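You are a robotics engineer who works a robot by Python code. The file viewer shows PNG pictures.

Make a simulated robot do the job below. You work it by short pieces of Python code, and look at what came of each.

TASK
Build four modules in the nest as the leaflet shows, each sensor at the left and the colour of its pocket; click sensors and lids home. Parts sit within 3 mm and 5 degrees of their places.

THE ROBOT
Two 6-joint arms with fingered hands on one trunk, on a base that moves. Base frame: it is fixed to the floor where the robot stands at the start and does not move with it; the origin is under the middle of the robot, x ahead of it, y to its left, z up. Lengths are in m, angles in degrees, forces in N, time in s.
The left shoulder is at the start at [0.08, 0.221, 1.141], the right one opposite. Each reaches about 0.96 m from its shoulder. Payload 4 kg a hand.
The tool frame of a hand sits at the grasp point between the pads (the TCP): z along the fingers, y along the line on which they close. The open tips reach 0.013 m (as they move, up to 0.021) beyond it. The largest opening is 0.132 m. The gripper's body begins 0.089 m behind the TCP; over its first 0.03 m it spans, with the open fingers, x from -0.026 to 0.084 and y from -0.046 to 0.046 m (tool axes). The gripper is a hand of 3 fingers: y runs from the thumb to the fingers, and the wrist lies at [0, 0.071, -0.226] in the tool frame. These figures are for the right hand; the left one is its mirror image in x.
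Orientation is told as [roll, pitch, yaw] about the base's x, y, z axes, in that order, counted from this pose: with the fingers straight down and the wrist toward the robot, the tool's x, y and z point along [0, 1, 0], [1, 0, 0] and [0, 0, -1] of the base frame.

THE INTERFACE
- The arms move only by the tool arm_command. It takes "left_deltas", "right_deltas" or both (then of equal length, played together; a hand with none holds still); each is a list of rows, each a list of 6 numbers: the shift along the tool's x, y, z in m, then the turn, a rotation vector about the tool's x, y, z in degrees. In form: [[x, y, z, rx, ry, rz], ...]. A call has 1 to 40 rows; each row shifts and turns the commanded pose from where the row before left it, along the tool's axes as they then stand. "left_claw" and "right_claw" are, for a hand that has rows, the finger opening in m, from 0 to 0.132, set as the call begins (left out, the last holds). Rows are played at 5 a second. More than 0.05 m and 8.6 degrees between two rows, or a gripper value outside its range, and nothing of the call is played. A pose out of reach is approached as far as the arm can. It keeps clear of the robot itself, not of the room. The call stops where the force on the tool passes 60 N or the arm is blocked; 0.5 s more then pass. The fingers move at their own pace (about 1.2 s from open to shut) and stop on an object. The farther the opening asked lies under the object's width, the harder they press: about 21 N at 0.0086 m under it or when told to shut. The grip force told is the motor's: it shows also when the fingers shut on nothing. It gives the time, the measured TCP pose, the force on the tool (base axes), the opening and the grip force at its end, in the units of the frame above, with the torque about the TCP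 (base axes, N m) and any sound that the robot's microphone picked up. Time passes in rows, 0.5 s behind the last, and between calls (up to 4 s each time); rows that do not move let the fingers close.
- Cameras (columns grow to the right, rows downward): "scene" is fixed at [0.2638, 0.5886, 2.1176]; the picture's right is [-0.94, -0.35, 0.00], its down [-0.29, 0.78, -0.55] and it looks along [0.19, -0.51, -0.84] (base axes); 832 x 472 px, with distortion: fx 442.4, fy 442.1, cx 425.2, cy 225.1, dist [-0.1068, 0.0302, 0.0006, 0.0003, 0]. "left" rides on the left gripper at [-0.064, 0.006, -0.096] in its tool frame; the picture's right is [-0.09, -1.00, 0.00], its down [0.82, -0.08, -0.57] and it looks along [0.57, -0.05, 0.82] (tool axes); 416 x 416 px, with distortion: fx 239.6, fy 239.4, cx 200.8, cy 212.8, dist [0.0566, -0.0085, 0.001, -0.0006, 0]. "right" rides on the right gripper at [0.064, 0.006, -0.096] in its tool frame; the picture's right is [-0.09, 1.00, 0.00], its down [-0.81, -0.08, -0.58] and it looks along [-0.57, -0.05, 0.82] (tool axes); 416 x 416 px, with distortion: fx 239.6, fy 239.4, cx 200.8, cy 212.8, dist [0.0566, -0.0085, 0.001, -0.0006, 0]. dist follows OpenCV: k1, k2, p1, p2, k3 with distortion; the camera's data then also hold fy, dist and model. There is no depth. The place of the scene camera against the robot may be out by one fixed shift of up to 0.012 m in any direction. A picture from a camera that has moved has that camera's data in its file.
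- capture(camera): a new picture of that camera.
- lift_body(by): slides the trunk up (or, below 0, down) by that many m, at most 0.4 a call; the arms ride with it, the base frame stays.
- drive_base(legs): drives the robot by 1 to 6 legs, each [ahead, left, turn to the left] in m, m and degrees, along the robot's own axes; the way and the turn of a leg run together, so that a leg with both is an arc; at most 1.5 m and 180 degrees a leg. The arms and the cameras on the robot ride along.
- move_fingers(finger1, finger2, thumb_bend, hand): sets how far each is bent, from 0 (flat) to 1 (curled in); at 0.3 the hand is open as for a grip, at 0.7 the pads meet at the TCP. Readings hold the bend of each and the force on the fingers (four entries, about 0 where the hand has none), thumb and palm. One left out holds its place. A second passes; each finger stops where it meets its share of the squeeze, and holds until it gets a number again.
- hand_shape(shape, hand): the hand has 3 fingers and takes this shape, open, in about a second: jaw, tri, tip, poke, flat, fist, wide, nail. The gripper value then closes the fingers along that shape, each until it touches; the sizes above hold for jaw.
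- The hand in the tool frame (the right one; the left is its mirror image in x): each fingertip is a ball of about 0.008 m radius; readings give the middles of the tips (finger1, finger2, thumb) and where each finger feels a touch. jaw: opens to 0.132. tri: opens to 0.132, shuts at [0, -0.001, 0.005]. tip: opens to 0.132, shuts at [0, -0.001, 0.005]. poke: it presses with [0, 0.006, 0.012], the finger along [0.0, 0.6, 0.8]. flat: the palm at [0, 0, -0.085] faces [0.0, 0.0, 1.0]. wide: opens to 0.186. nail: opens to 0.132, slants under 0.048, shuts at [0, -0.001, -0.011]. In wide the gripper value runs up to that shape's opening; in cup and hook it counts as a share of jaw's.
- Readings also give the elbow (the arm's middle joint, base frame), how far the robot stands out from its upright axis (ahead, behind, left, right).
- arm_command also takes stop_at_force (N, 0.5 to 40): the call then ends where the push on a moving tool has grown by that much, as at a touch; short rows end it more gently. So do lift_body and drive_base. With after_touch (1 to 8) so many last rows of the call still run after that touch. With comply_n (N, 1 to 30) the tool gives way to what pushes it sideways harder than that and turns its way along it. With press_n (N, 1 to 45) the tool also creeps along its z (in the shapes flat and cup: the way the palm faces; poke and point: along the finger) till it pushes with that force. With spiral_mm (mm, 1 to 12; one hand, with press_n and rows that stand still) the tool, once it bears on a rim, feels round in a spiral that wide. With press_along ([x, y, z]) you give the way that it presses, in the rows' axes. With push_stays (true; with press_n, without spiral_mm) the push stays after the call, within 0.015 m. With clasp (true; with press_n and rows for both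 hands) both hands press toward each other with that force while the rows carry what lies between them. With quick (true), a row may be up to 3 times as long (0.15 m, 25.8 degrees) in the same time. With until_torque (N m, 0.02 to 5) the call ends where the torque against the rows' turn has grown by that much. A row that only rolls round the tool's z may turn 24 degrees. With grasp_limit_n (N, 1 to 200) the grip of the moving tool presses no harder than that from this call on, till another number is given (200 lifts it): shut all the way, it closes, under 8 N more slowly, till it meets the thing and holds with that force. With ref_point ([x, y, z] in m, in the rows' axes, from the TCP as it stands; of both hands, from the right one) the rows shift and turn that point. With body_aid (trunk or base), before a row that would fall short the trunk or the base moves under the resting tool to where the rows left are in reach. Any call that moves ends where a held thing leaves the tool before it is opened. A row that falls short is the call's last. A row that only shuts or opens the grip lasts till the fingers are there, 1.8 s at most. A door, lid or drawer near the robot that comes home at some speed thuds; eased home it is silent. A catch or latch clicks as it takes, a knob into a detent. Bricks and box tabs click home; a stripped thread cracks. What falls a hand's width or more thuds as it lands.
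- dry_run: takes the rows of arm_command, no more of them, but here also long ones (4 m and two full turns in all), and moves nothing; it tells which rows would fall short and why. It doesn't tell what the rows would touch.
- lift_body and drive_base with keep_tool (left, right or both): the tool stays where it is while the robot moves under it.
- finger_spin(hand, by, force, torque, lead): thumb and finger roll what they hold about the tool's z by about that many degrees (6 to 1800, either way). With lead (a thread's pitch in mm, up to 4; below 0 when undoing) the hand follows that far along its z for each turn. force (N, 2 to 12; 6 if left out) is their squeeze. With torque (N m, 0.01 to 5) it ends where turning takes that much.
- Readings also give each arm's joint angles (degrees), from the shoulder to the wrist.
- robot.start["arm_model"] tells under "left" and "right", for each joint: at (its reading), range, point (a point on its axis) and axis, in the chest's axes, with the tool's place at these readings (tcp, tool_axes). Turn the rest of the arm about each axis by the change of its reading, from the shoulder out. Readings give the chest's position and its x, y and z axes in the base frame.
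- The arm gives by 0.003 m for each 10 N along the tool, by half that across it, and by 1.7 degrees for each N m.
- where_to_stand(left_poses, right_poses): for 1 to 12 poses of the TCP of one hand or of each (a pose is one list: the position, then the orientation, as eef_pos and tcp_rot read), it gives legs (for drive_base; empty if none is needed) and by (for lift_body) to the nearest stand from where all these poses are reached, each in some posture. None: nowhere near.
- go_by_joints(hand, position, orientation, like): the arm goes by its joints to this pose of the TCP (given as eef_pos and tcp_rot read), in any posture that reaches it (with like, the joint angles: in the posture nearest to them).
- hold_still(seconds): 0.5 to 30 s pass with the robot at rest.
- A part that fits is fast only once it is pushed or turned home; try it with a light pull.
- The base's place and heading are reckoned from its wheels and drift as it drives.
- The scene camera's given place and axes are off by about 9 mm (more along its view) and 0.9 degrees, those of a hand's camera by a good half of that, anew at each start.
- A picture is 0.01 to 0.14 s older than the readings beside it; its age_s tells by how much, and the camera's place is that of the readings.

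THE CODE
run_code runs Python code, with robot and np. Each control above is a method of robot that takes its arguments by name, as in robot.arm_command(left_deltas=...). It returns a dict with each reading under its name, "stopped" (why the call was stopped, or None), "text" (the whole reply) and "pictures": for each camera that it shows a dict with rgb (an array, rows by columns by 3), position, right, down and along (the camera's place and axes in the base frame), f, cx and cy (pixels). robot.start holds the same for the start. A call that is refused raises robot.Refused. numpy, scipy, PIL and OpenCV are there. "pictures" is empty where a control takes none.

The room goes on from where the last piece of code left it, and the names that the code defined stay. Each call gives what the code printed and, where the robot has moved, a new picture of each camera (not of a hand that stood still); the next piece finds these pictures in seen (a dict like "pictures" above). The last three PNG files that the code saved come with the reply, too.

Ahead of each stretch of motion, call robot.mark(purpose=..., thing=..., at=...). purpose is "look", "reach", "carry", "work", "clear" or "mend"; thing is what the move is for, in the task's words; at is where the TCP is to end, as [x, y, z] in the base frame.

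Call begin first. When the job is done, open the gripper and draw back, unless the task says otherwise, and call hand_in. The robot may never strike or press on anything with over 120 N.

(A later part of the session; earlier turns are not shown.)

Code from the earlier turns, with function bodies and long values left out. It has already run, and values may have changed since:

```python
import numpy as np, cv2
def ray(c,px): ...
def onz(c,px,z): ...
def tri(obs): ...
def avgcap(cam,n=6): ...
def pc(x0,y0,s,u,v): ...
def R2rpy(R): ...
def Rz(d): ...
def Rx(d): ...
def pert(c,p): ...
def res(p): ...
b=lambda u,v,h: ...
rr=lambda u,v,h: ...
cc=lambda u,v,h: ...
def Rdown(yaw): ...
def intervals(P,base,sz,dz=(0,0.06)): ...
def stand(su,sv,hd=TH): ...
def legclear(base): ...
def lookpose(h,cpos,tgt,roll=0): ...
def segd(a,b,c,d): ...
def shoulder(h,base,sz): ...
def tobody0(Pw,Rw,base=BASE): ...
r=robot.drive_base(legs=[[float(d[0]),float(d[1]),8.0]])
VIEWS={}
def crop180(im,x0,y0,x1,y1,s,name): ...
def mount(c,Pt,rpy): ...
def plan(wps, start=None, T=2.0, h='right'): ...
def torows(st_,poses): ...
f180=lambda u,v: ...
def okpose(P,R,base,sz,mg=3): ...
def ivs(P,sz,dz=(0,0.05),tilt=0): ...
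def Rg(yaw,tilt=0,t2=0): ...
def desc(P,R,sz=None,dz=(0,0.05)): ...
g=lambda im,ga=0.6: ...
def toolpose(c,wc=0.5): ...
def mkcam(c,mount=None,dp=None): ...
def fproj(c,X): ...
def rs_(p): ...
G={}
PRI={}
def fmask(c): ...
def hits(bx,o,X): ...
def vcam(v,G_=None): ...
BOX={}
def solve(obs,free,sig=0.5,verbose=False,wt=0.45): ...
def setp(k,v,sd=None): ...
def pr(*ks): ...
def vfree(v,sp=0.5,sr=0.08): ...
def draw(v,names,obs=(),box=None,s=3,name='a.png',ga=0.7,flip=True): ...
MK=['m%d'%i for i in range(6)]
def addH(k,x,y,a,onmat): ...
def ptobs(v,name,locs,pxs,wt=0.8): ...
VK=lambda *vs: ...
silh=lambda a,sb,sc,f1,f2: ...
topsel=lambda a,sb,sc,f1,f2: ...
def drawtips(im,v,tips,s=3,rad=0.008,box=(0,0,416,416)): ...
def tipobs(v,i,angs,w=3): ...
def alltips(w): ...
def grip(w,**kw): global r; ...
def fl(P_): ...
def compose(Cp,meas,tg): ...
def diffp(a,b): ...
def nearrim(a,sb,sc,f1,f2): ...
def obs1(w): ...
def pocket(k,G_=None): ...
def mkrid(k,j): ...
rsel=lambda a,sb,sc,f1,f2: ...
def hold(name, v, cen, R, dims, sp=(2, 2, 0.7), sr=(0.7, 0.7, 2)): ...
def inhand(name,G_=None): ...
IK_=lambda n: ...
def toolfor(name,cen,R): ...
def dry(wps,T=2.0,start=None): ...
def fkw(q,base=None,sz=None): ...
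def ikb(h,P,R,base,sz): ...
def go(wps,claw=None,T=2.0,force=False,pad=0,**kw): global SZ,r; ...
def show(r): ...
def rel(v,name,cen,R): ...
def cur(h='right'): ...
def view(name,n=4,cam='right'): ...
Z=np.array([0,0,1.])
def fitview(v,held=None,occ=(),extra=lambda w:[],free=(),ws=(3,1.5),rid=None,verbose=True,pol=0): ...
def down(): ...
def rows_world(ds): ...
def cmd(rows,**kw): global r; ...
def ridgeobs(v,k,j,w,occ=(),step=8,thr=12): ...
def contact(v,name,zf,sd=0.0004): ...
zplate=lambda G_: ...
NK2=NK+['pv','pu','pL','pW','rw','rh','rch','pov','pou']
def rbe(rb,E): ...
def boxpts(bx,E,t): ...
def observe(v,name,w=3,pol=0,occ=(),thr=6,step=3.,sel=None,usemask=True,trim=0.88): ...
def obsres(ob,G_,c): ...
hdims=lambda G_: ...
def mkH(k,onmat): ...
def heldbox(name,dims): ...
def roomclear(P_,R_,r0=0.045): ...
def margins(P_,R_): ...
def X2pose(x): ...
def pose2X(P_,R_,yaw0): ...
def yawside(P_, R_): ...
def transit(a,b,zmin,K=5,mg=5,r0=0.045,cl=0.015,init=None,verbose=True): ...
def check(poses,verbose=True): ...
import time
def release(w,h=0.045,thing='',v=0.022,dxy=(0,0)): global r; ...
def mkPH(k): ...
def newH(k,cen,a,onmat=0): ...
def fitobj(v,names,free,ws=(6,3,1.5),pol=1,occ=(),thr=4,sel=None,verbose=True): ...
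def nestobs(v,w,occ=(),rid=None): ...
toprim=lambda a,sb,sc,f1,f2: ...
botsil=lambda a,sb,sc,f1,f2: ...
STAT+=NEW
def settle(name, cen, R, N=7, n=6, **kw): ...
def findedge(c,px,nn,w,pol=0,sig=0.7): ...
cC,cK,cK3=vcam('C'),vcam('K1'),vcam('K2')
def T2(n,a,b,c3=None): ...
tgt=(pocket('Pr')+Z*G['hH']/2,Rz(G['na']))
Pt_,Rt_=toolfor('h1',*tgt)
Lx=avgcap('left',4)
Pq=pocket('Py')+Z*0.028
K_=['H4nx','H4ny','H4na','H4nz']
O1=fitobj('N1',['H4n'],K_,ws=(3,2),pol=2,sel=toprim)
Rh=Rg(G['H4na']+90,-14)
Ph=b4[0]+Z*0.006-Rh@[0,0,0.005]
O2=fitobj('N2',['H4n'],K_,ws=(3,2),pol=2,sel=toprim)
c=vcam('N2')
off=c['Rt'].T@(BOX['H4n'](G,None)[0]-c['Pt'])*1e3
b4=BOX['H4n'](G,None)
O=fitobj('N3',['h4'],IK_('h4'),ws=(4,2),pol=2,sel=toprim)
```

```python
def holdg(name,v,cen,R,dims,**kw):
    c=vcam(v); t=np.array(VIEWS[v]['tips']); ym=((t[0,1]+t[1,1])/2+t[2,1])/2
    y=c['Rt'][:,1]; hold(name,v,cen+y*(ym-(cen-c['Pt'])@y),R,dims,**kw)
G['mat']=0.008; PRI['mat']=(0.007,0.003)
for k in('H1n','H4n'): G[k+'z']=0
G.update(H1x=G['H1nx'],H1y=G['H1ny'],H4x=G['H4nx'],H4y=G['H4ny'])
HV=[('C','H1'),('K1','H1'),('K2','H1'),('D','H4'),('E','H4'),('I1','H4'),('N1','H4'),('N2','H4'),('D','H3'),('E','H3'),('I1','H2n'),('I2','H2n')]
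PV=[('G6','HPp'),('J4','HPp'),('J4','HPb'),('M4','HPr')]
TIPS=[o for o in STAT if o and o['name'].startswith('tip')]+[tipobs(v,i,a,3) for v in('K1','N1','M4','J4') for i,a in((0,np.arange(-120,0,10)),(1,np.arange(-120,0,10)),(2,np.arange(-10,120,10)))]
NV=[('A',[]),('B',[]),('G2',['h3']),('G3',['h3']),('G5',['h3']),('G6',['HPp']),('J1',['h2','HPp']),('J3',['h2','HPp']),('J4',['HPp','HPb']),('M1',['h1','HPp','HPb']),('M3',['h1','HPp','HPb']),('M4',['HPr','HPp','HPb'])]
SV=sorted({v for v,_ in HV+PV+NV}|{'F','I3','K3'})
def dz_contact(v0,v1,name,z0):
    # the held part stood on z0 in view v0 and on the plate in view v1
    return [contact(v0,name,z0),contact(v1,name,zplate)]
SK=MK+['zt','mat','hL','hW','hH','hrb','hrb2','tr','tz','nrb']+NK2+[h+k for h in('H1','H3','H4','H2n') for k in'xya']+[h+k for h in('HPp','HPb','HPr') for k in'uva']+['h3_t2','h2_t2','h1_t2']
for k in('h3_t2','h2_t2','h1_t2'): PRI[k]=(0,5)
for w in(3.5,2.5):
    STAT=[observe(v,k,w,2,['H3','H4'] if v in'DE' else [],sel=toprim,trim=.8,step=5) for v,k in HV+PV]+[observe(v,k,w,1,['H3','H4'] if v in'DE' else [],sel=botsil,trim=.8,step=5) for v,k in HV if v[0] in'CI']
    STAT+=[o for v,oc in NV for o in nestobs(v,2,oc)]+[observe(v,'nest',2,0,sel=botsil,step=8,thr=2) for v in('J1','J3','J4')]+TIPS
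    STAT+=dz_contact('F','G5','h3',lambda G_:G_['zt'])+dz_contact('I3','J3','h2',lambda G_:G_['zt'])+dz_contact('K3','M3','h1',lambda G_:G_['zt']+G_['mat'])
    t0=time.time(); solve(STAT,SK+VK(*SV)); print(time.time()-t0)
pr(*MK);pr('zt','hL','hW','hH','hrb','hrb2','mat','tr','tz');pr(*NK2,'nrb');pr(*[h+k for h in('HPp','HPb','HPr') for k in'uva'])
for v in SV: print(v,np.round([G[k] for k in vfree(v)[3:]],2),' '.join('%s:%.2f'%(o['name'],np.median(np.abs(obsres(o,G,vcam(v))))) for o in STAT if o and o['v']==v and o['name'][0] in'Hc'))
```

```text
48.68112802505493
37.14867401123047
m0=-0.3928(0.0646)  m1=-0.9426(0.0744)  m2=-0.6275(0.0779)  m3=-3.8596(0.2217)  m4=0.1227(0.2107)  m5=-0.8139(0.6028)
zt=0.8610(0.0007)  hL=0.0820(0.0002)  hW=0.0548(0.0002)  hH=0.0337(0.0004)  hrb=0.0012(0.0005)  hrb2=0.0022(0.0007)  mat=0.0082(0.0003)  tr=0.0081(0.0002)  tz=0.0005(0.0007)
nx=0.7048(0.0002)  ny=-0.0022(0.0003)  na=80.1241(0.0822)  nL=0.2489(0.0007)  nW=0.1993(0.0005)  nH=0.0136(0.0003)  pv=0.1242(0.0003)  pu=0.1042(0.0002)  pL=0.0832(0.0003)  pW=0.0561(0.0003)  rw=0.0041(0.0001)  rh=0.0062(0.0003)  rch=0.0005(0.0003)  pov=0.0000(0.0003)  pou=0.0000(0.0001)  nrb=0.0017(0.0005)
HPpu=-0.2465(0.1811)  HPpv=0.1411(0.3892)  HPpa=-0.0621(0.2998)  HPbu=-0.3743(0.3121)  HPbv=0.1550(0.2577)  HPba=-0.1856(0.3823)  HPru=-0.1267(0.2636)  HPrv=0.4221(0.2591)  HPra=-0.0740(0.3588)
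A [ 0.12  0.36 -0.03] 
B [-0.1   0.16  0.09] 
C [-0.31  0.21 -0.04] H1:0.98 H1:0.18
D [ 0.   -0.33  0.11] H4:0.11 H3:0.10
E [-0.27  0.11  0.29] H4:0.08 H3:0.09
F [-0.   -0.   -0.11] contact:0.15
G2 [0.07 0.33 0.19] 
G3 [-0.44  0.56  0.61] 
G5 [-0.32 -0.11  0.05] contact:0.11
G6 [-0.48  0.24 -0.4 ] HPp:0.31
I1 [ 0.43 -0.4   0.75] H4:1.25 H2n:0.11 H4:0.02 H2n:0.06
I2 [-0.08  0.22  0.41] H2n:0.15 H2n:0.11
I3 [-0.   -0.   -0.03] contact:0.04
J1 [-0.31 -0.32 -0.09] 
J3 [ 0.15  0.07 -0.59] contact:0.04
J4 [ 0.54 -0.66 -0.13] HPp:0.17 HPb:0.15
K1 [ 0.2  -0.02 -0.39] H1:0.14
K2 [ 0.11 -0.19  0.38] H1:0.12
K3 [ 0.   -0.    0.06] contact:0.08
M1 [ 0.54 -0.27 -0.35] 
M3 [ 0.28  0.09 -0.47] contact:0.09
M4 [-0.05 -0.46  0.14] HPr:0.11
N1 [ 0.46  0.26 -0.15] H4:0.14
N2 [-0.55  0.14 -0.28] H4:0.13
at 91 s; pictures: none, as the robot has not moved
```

```python
ZT=G['zt']; ZM=ZT+G['mat']; ZP=zplate(G)
b4=BOX['H4'](G,None); holdg('h4','N3',b4[0],b4[1],hdims,sp=(0.7,1,0.4),sr=(0.4,0.4,1)); O=fitobj('N3',['h4'],IK_('h4'),ws=(4,2.5),pol=2,sel=toprim); print(np.round(inhand('h4')[0]*1e3,2))
draw('N3',['h4'],O,box=(100,80,300,300),s=5,name='b.png',ga=.7)
tgt=(pocket('Py')+Z*G['hH']/2,Rz(G['na']+180)); Pt_,Rt_=toolfor('h4',*tgt); print(Pt_,R2rpy(Rt_))
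assert abs(R2rpy(Rt_)[2]+10)<5
P0,R0c=cur(); up=(P0+[0,0.008,0.05],R0c); pre=(Pt_+[0,-0.004,0.058],Rt_)
tr_=transit(up,pre,0.963,K=6,r0=0.06,cl=0.012)
robot.mark(purpose='carry',thing='fourth housing to the yellow pocket',at=fl(Pt_))
go([up+(0.025,)]+tr_+[(Pt_+Z*0.017,Rt_,0.02)],pad=1)
view('O1'); O=fitview('O1','h4',['HPp','HPb','HPr']); rel('O1','h4',*tgt); draw('O1',['h4'],O,name='a.png',ga=.7);
```

```text
N3 h4:132/0.19
h4_t0=0.3706(0.0724)  h4_t1=-0.4629(0.0876)  h4_t2=0.9083(0.1611)  h4_r0=-0.1350(0.3596)  h4_r1=-0.6418(0.2827)  h4_r2=0.4409(0.1544)
[0.44 0.76 6.43]
[0.66291645 0.06603593 0.8976013 ] [ 14.74749276  -0.24768923 -10.46615835]
[[742, -797, 943, -201, -14, 0], [734, -670, 963, -173, -14, 0], [727, -545, 967, -146, -14, 1], [721, -424, 967, -119, -14, 1], [715, -316, 967, -91, -12, 1], [698, -193, 966, -64, -13, 0], [680, -66, 963, -37, -14, 0], [663, 62, 956, -10, -15, 0]]
rows 30 margins [46  5 26  8 33 34 54] max step 6.8 room 0.033 q_end [ -39   13    0   79   41 -102   57]
t 97.7 stopped None | P [0.6628, 0.0675, 0.9173] rpy [14.4, -0.3, -10.4] F [0.0, 0.4, -0.8] M [0.01, -0.01, -0.01] open 0.0502 grip 21.3 ff [10.3, 10.5, 0.0, 0.1, 20.7, 0.1]
   err mm/deg [-0.1  1.5  2.7] [-0.35  0.01  0.06]
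O1 nest:79/0.40 Pp0:6/0.78 Pp3:1/0.22 Pb0:8/0.24
O1 dp [ 0.03 -0.01 -0.    1.   -0.64 -0.26]
held - target [mm, target axes] [-0.32  0.8  18.81] rot [-0.04 -0.29  0.06]
at 98 s; pictures: scene, right, b.png, a.png
```

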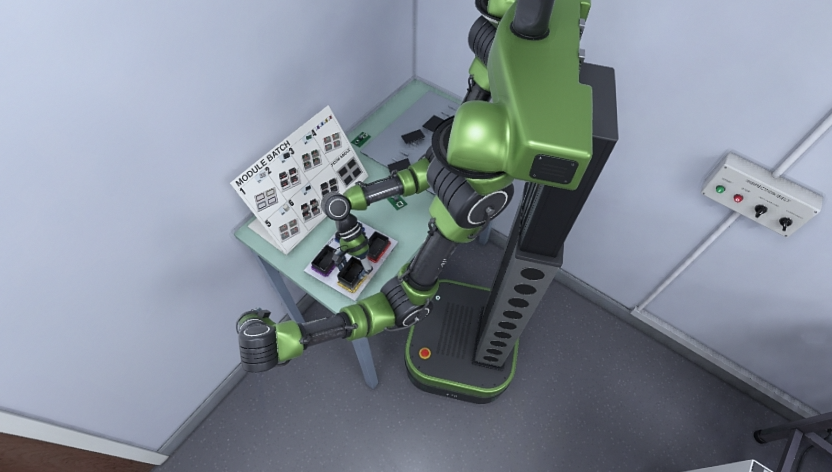

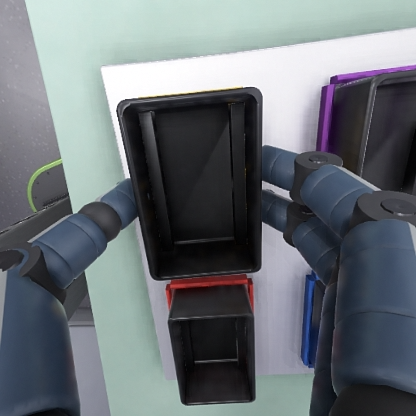

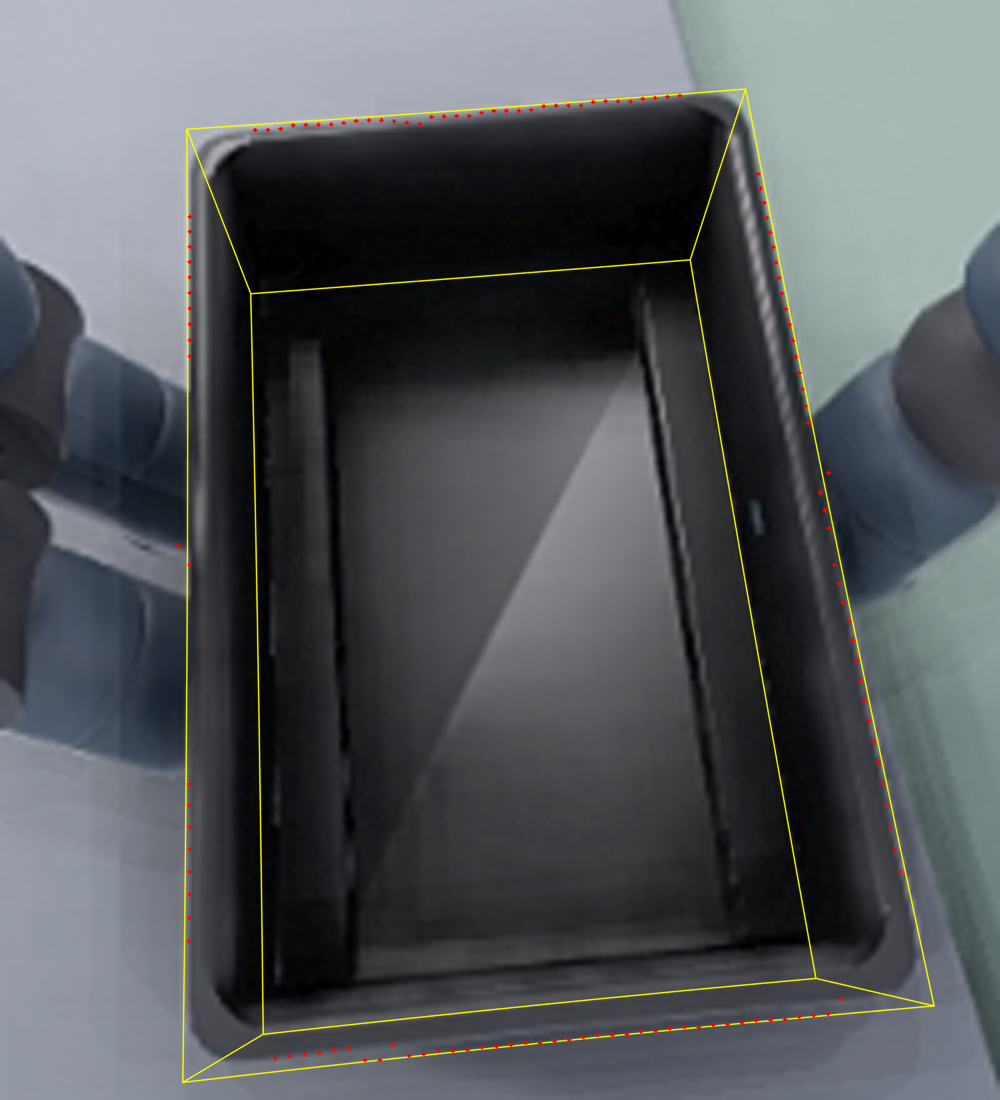

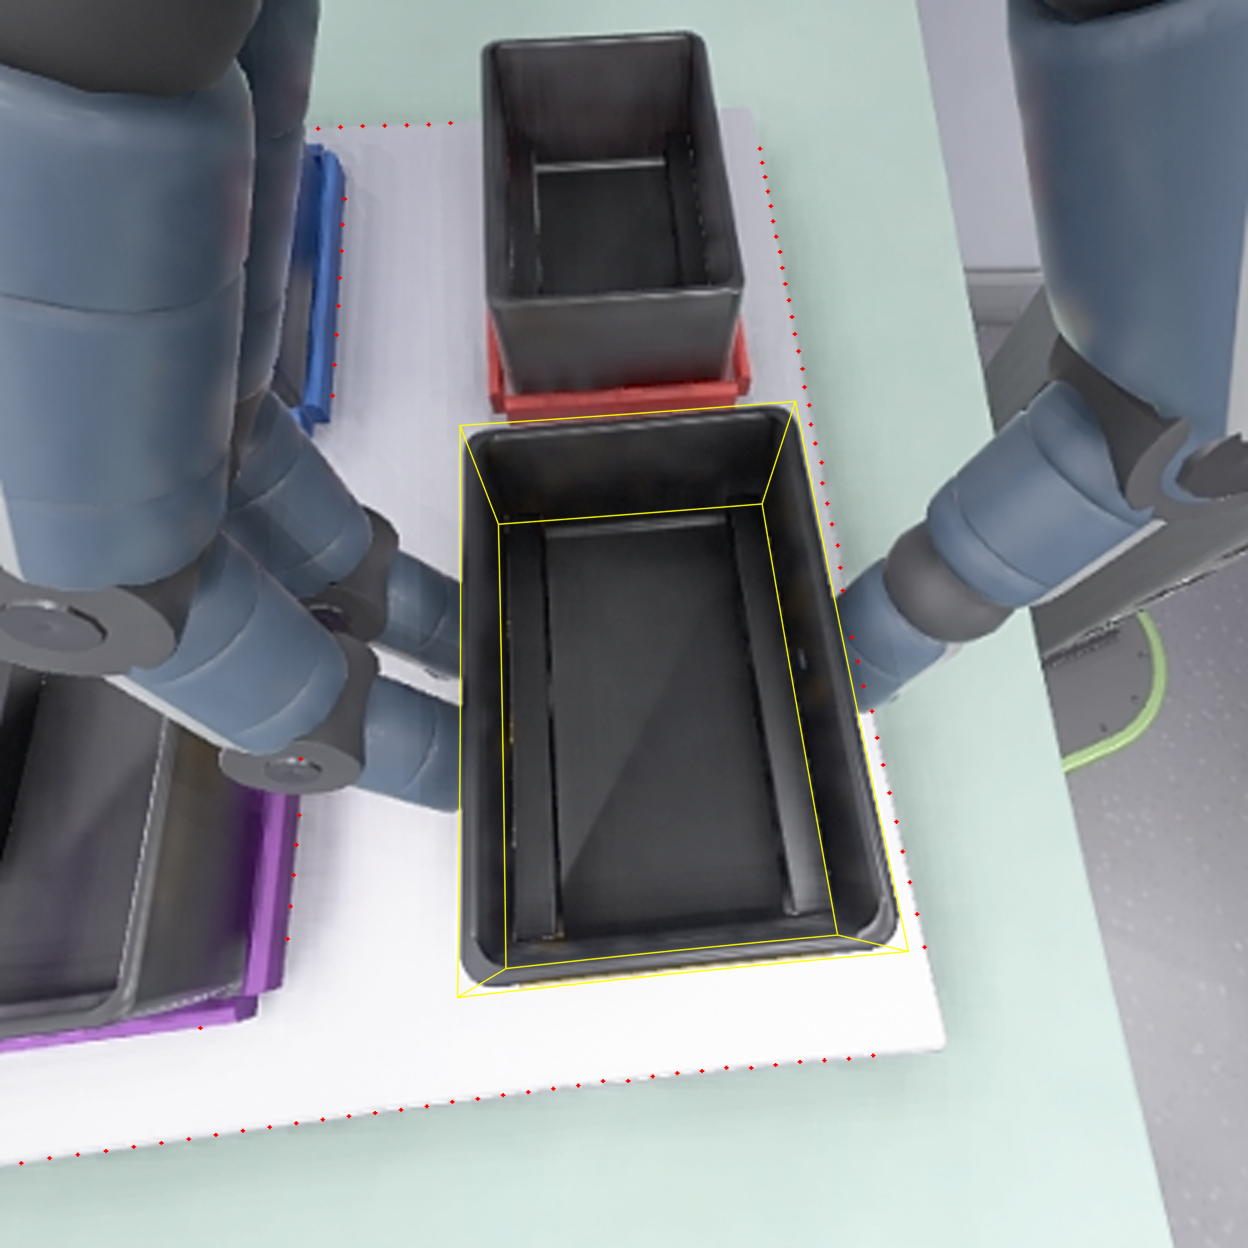

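```python
Pt_,Rt_=toolfor('h4',*tgt)
go([(Pt_+Z*0.009,Rt_,0.008)],T=1)
view('O2'); fitview('O2','h4',['HPp','HPb','HPr'],verbose=False); rel('O2','h4',*tgt)
settle('h4',*tgt,N=6)
view('O3'); O=fitview('O3','h4',['HPp','HPb','HPr'],verbose=False); rel('O3','h4',*tgt)
Lx=avgcap('left',4); crop180(Lx['rgb'],140,140,290,260,7,'b.png')
```

```text
rows 3 margins [ 68  79  68  13  86 115  68] max step 0.7 room 0.169 q_end [ -39   13    0   78   41 -101   56]
t 98.7 stopped None | P [0.6604, 0.0661, 0.9062] rpy [15.1, -0.3, -10.5] F [0.1, 0.9, -0.5] M [-0.03, 0.0, 0.01] open 0.0502 grip 21.6 ff [10.1, 10.0, 0.1, 0.0, 20.0, 0.1]
   err mm/deg [-2.5  0.1 -0.4] [ 0.34 -0.12 -0.03]
O2 dp [ 0.05 -0.01  0.01  0.99 -0.01 -0.22]
held - target [mm, target axes] [ 0.73 -0.7   8.77] rot [0.03 0.4  0.01]
corr mm [0.82 0.64 0.  ] to go 8.8
t 100.1 stopped None | P [0.6633, 0.0652, 0.897] rpy [14.4, -0.3, -10.4] F [-0.1, -0.4, 6.7] M [-0.06, -0.09, 0.0] open 0.05 grip 20.7 ff [10.3, 12.5, 0.1, 0.1, 21.3, 0.1]
O3 dp [ 0.07 -0.    0.03  0.55  0.55 -0.38]
held - target [mm, target axes] [ 0.01  0.55 -0.04] rot [ 0.09 -0.22  0.06]
at 100 s; pictures: scene, right, b.png
```

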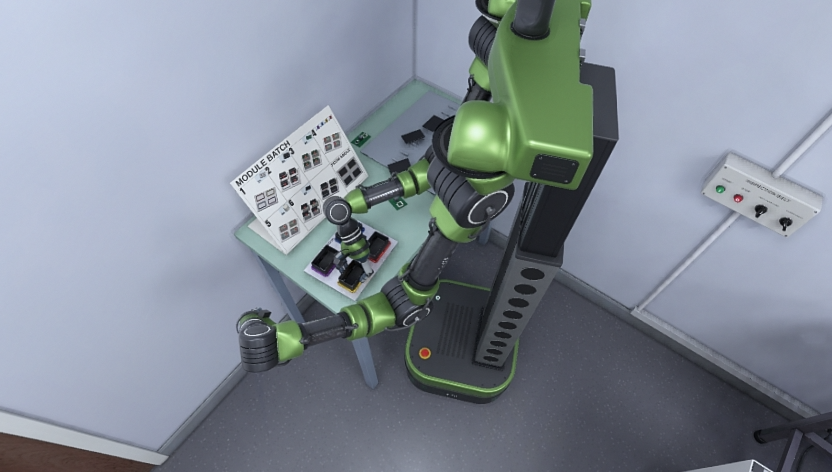

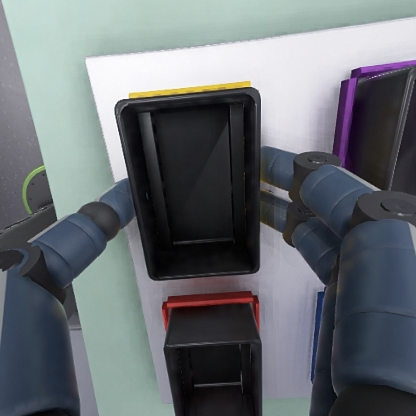

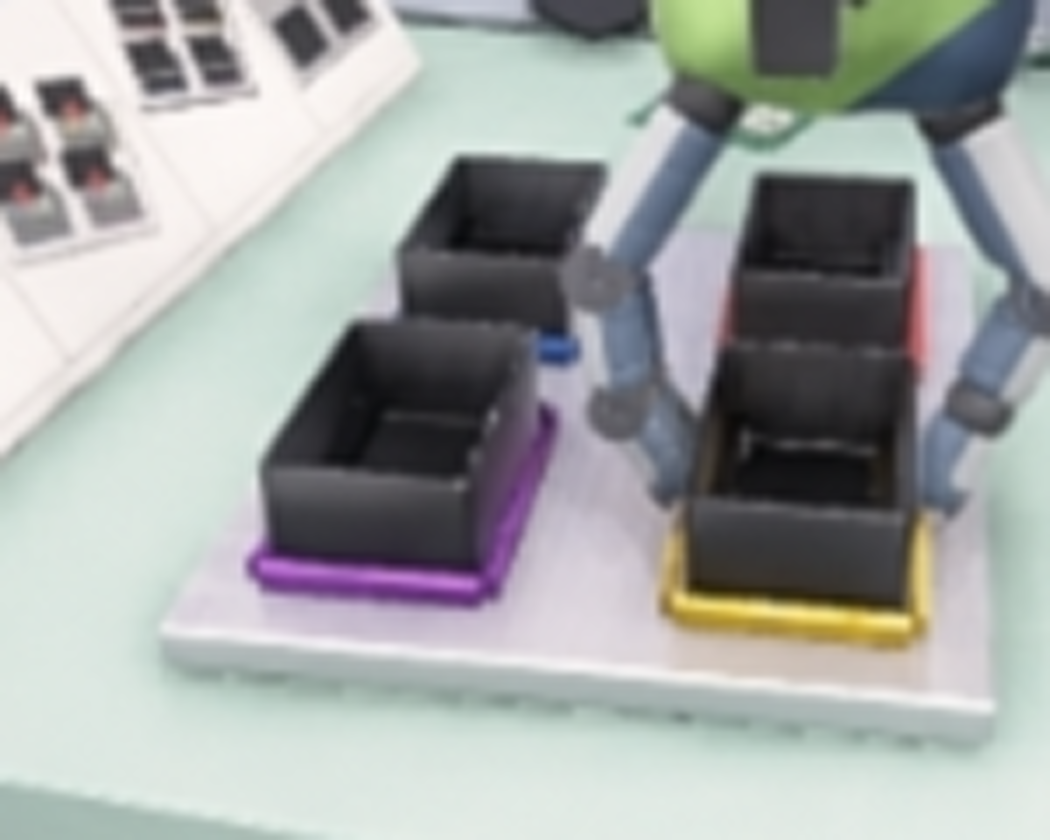

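```python
print(r['right_bend'])
release(0.064,0.05,'fourth housing'); view('O4'); print(r['right_bend'],r['right_fingertips'])
def tool_pt(v,px,xpl):
    c=vcam(v); d=c['Rt'].T@ray(c,px)[0]; o=c['Rt'].T@(c['position']-c['Pt']); return o+d*(xpl-o[0])/d[0]
for v,dip,pip in(('C',(75,768),None),('K1',(122,767),None),('D',(148,766),None),('N1',(180,766),None),('E',(200,766),None),('J1',(200,767),(0,615)),('G6',(237,768),(20,622)),('G2',(295,768),(55,622))):
    t=np.array(VIEWS[v]['tips'][0]); D=tool_pt(v,f180(*dip),0.0212); s_='%s tip %s dip %s len %.1f ang %.1f'%(v,np.round(t[1:]*1e3,1),np.round(D[1:]*1e3,1),np.linalg.norm((t-D)[1:])*1e3,np.degrees(np.arctan2(D[1]-t[1],t[2]-D[2])))
    if pip: Q=tool_pt(v,f180(*pip),0.0222); s_+=' pip %s len %.1f ang %.1f'%(np.round(Q[1:]*1e3,1),np.linalg.norm((Q-D)[1:])*1e3,np.degrees(np.arctan2(Q[1]-D[1],D[2]-Q[2])))
    print(s_)
draw('O4',['HPy','HPr'],name='a.png',ga=.6); crop180(g(VIEWS['G']['rgb'],0.8),300,70,416,170,9,'b.png'); crop180(g(VIEWS['K1']['rgb'],0.8),50,285,310,400,5,'c.png')
```

```text
[0.55, 0.55, 0.55]
rows 4 margins [ 68  79  62   9  86 111  67] max step 3.1 room 0.168 q_end [ -39   13    0   85   42 -106   61]
t 102.5 stopped None | P [0.6611, 0.0652, 0.9444] rpy [14.3, -0.3, -10.3] F [0.1, 1.0, 0.5] M [-0.02, 0.0, 0.01] open 0.0635 grip 0.1 ff [0.0, 0.0, 0.1, 0.0, 0.1, 0.1]
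[0.51, 0.51, 0.5] [[0.012, 0.0402, 0.0051], [-0.0122, 0.0393, 0.005], [-0.0005, -0.0414, 0.0038]]
C tip [74.2  5.4] dip [ 66.7 -20.7] len 27.2 ang -16.1
K1 tip [59.5  4.6] dip [ 62.2 -20. ] len 24.7 ang 6.3
D tip [56.1  5.7] dip [ 59.7 -19.7] len 25.6 ang 8.0
N1 tip [50.8  4.9] dip [ 56.6 -19. ] len 24.6 ang 13.6
E tip [48.   4.9] dip [ 54.6 -18.5] len 24.4 ang 15.8
J1 tip [46.9  4.6] dip [ 54.8 -18.3] len 24.2 ang 19.0 pip [ 54.  -49.9] len 31.6 ang -1.5
G6 tip [40.5  5.2] dip [ 51.2 -17.2] len 24.8 ang 25.5 pip [ 53.2 -48.8] len 31.7 ang 3.7
G2 tip [32.3  4.7] dip [ 45.2 -15.9] len 24.3 ang 32.0 pip [ 50.8 -48.5] len 33.1 ang 9.8
at 102 s; pictures: scene, right, a.png, b.png, c.png
```

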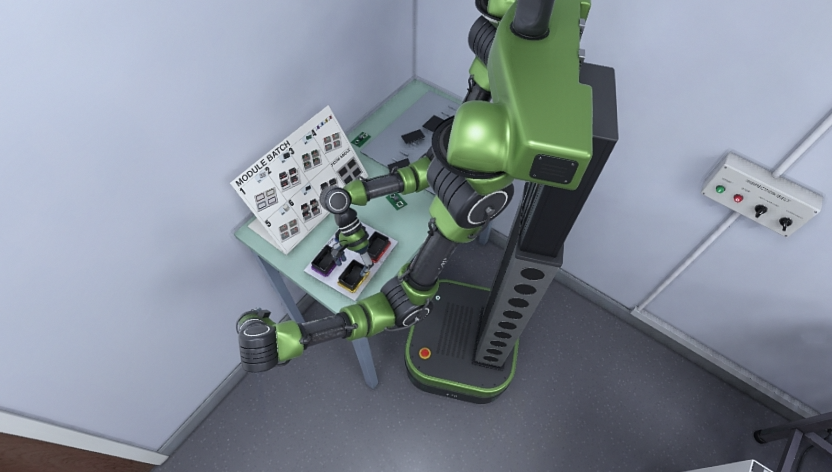

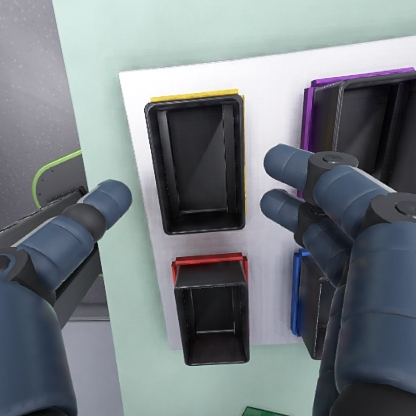

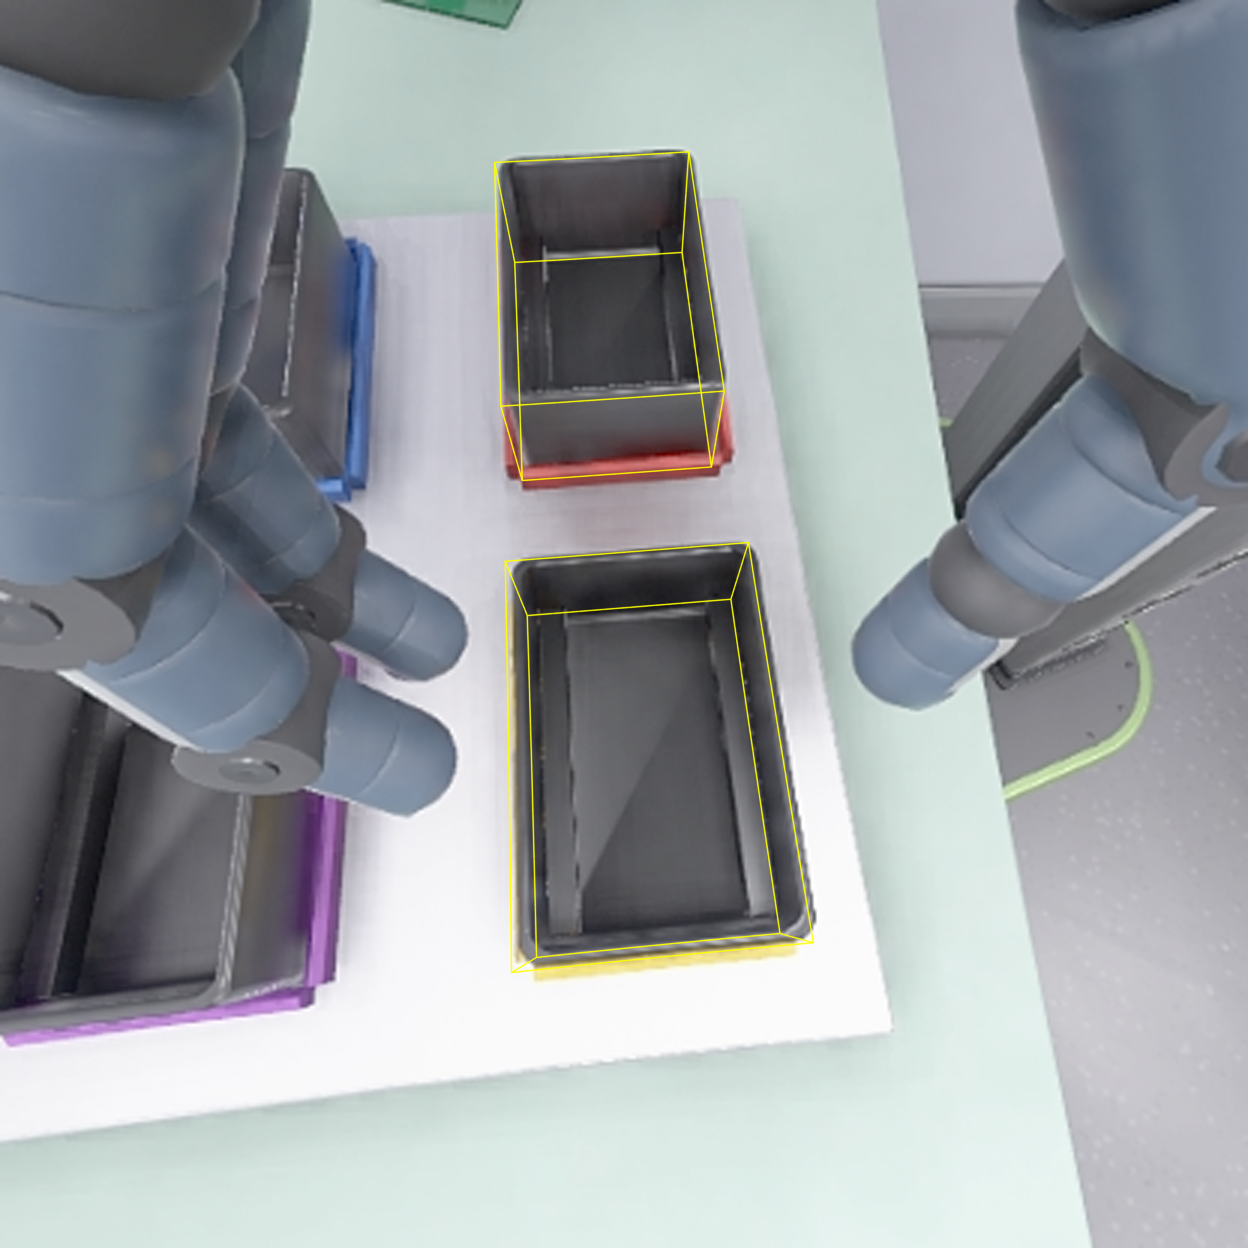

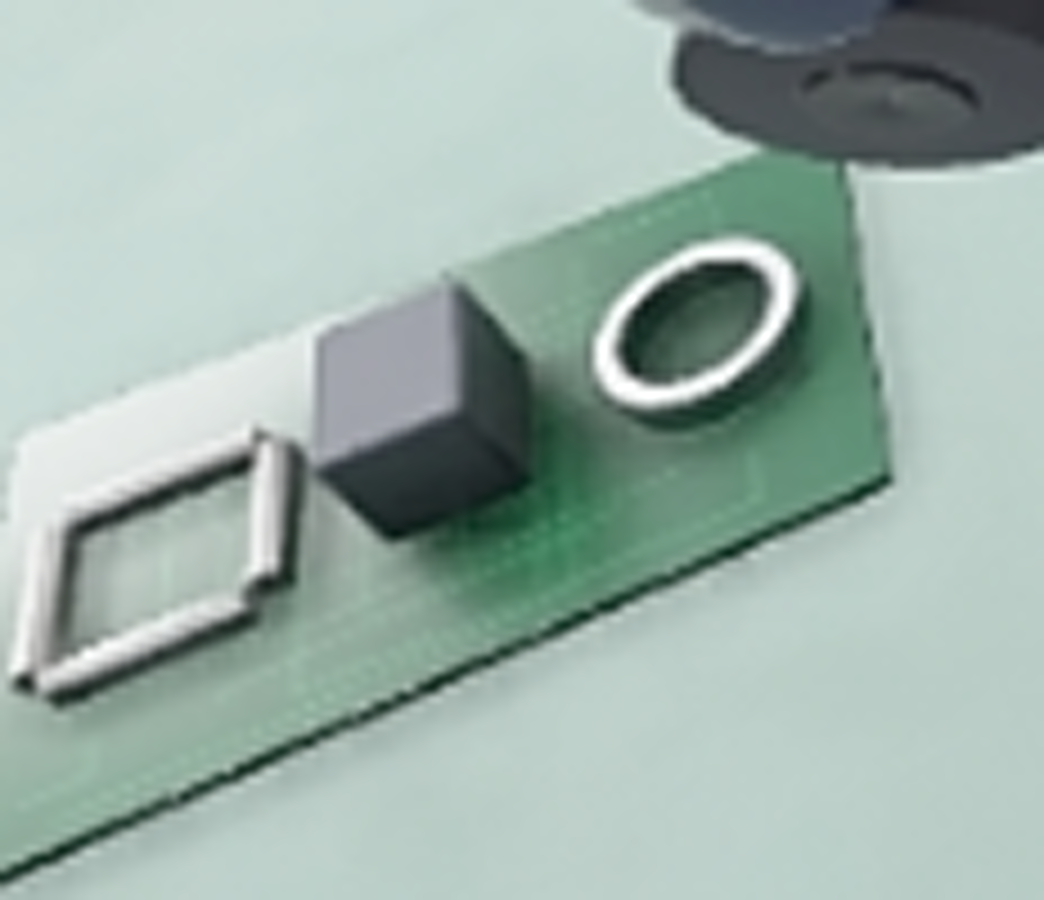

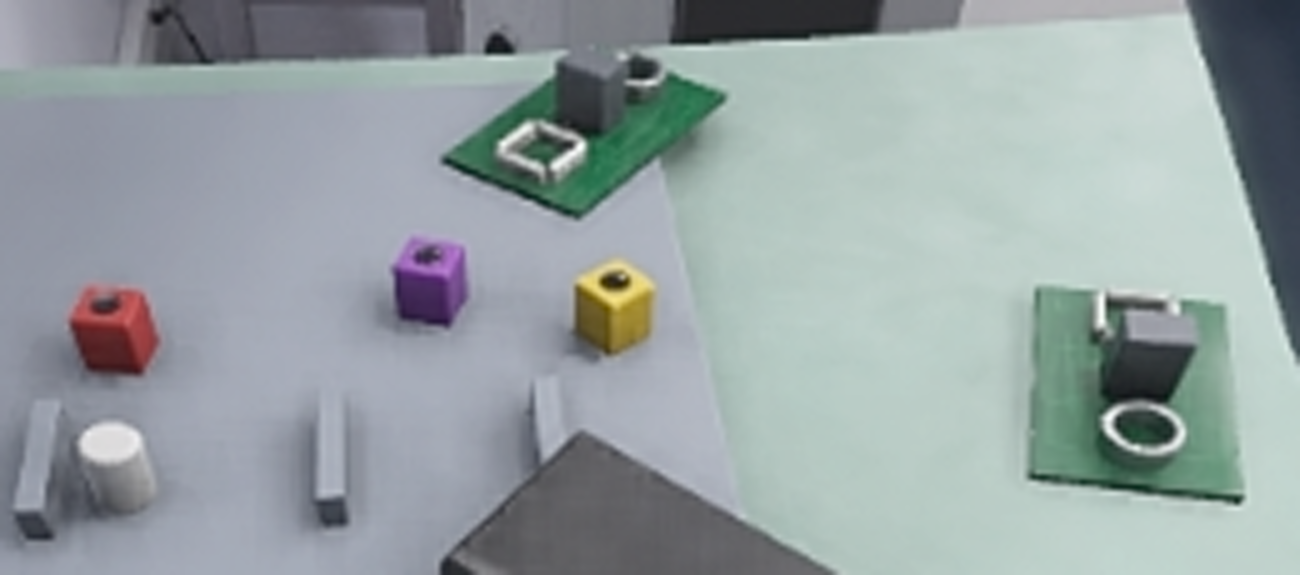

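```python
def p180(box,s,u,v):
    x0,y0,x1,y1=box; W=(x1-x0)*s;H=(y1-y0)*s; return pc(x0,y0,s,W-1-u,H-1-v)
vfree('G'); cG=vcam('G'); bG=(300,70,416,170); bK=(50,285,310,400)
pG=lambda u,v:p180(bG,9,u,v); pK=lambda u,v:p180(bK,5,u,v)
print('board G',[np.round(onz(cG,pG(*p),ZT+0.0016),4)[:2] for p in((889,478),(843,122),(20,440))])
print('board K',[np.round(onz(cK,pK(*p),ZT+0.0016),4)[:2] for p in((1033,477),(1243,495),(1225,303),(1037,286))])
cK=vcam('K1')
for n,a,b in(('chip top far-right',(462,412),(1119,340)),('chip top far-left',(455,283),(1196,343)),('chip top near-right',(318,468),(1122,313)),('chip bot far-right',(527,482),(1103,392)),('ring c',(697,322),(1143,425)),('corner',(889,478),(1033,477))):
    print(n,*tri([(cG,pG(*a)),(cK,pK(*b))]))
def height(c,pb,pt,z0):
    B=onz(c,pb,z0); hs=np.linspace(0,0.04,401); e=np.linalg.norm(fproj(c,B+hs[:,None]*Z)-pt,axis=1); return np.round(B,4),round(hs[e.argmin()],4),round(e.min(),1)
print('yellow',height(cK,pK(611,354),pK(613,307),ZM)); print('red',height(cK,pK(143,374),pK(133,334),ZM)); print('purple',height(cK,pK(446,326),pK(445,281),ZM))
print('yellow top',[np.round(onz(cK,pK(*p),ZM+0.016),4)[:2] for p in((613,307),(574,283),(616,260),(655,280))])
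print('white',height(cK,pK(126,514),pK(112,464),ZM),[np.round(onz(cK,pK(*p),ZM+0.018),4)[:2] for p in((79,444),(144,441))])
crop180(g(VIEWS['J3']['rgb'],0.5),90,120,300,250,6,'a.png'); crop180(g(VIEWS['M3']['rgb'],0.5),80,130,300,270,6,'b.png')
```

```text
board G [array([ 0.6797, -0.3093]), array([ 0.7048, -0.271 ]), array([ 0.6424, -0.2323])]
board K [array([ 0.6791, -0.3074]), array([ 0.7014, -0.2679]), array([ 0.6398, -0.229 ]), array([ 0.6157, -0.268 ])]
chip top far-right [ 0.66264436 -0.28214253  0.87861955] [array([-0.1, -0.2]), array([-0.2,  0.1])]
chip top far-left [ 0.67033381 -0.26818458  0.87860102] [array([0.3, 0.4]), array([ 0.4, -0.3])]
chip top near-right [ 0.65355246 -0.2752747   0.87793419] [array([-0.1, -0.1]), array([-0.1,  0.1])]
chip bot far-right [ 0.66284451 -0.28074497  0.86507289] [array([0.3, 0.5]), array([ 0.4, -0.3])]
ring c [ 0.68040758 -0.28352775  0.86901111] [array([0.3, 0.4]), array([ 0.4, -0.2])]
corner [ 0.67992402 -0.30843686  0.8621577 ] [array([0.3, 0.4]), array([ 0.4, -0.2])]
yellow (array([ 0.6125, -0.3854,  0.8692]), np.float64(0.0115), np.float64(0.1))
red (array([ 0.5824, -0.4924,  0.8692]), np.float64(0.0096), np.float64(0.5))
purple (array([ 0.5884, -0.4193,  0.8692]), np.float64(0.011), np.float64(0.5))
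yellow top [array([ 0.6191, -0.3884]), array([ 0.6076, -0.3934]), array([ 0.6027, -0.3811]), array([ 0.6131, -0.3756])]
white (array([ 0.6289, -0.5051,  0.8692]), np.float64(0.0122), np.float64(0.9)) [array([ 0.6285, -0.509 ]), array([ 0.6318, -0.4965])]
at 102 s; pictures: a.png, b.png
```

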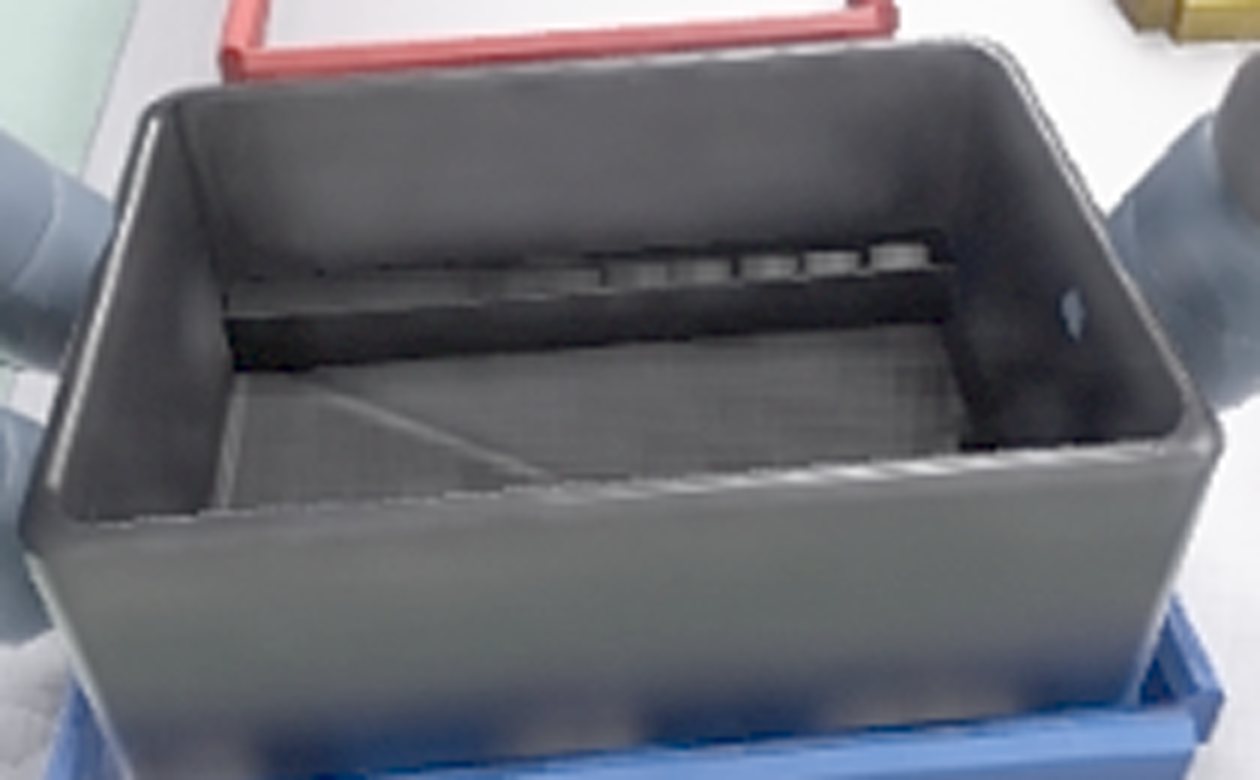

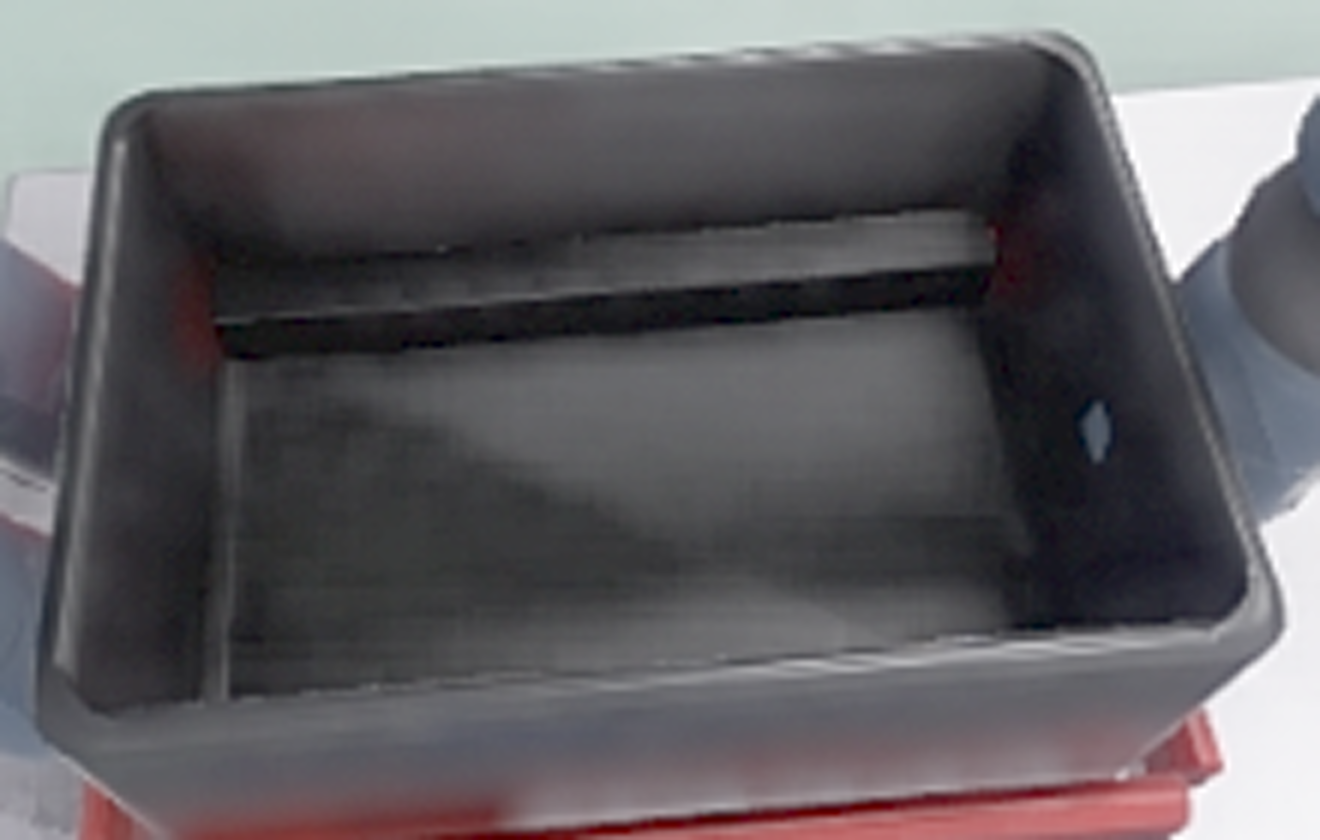

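```python
def inH(v,name,px):
    c=vcam(v); b=BOX[name](G,c); o=b[1].T@(c['position']-b[0])+[0,0,b[2][2]]; d=b[1].T@ray(c,px)[0]; s_=-np.sign(o[1]); return np.array([s_*o[1],o[2]]),np.array([s_*d[1],d[2]])
def isect(a,b):
    t=np.linalg.solve(np.c_[a[1],-b[1]],b[0]-a[0]); return np.round((a[0]+a[1]*t[0])*1e3,1)
for n,a,b in(('wall junction',(700,258),(700,228)),('ledge edge',(700,285),(700,288)),('ledge foot',(700,338),(700,322))):
    A1=inH('J3','h2',p180((90,120,300,250),6,*a)); A2=inH('M3','h1',p180((80,130,300,270),6,*b)); print(n,isect(A1,A2))
    for yy in(0.0249,0.0185): print('   at y',yy,[np.round((q[0]+q[1]*(yy-q[0][0])/q[1][0])[1]*1e3,1) for q in(A1,A2)])
crop180(g(VIEWS['O3']['rgb'],0.45),105,85,275,290,6,'a.png'); crop180(g(VIEWS['K3']['rgb'],0.6),90,285,240,416,8,'b.png'); crop180(g(VIEWS['K3']['rgb'],0.8),150,345,320,416,8,'c.png')
```

```text
wall junction [26.7  8.5]
   at y 0.0249 [np.float64(10.1), np.float64(11.1)]
   at y 0.0185 [np.float64(15.6), np.float64(20.2)]
ledge edge [16.  14.3]
   at y 0.0249 [np.float64(6.3), np.float64(0.3)]
   at y 0.0185 [np.float64(12.0), np.float64(10.4)]
ledge foot [17.8  5.4]
   at y 0.0249 [np.float64(-1.5), np.float64(-6.4)]
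   at y 0.0185 [np.float64(4.7), np.float64(4.2)]
at 102 s; pictures: a.png, b.png, c.png
```

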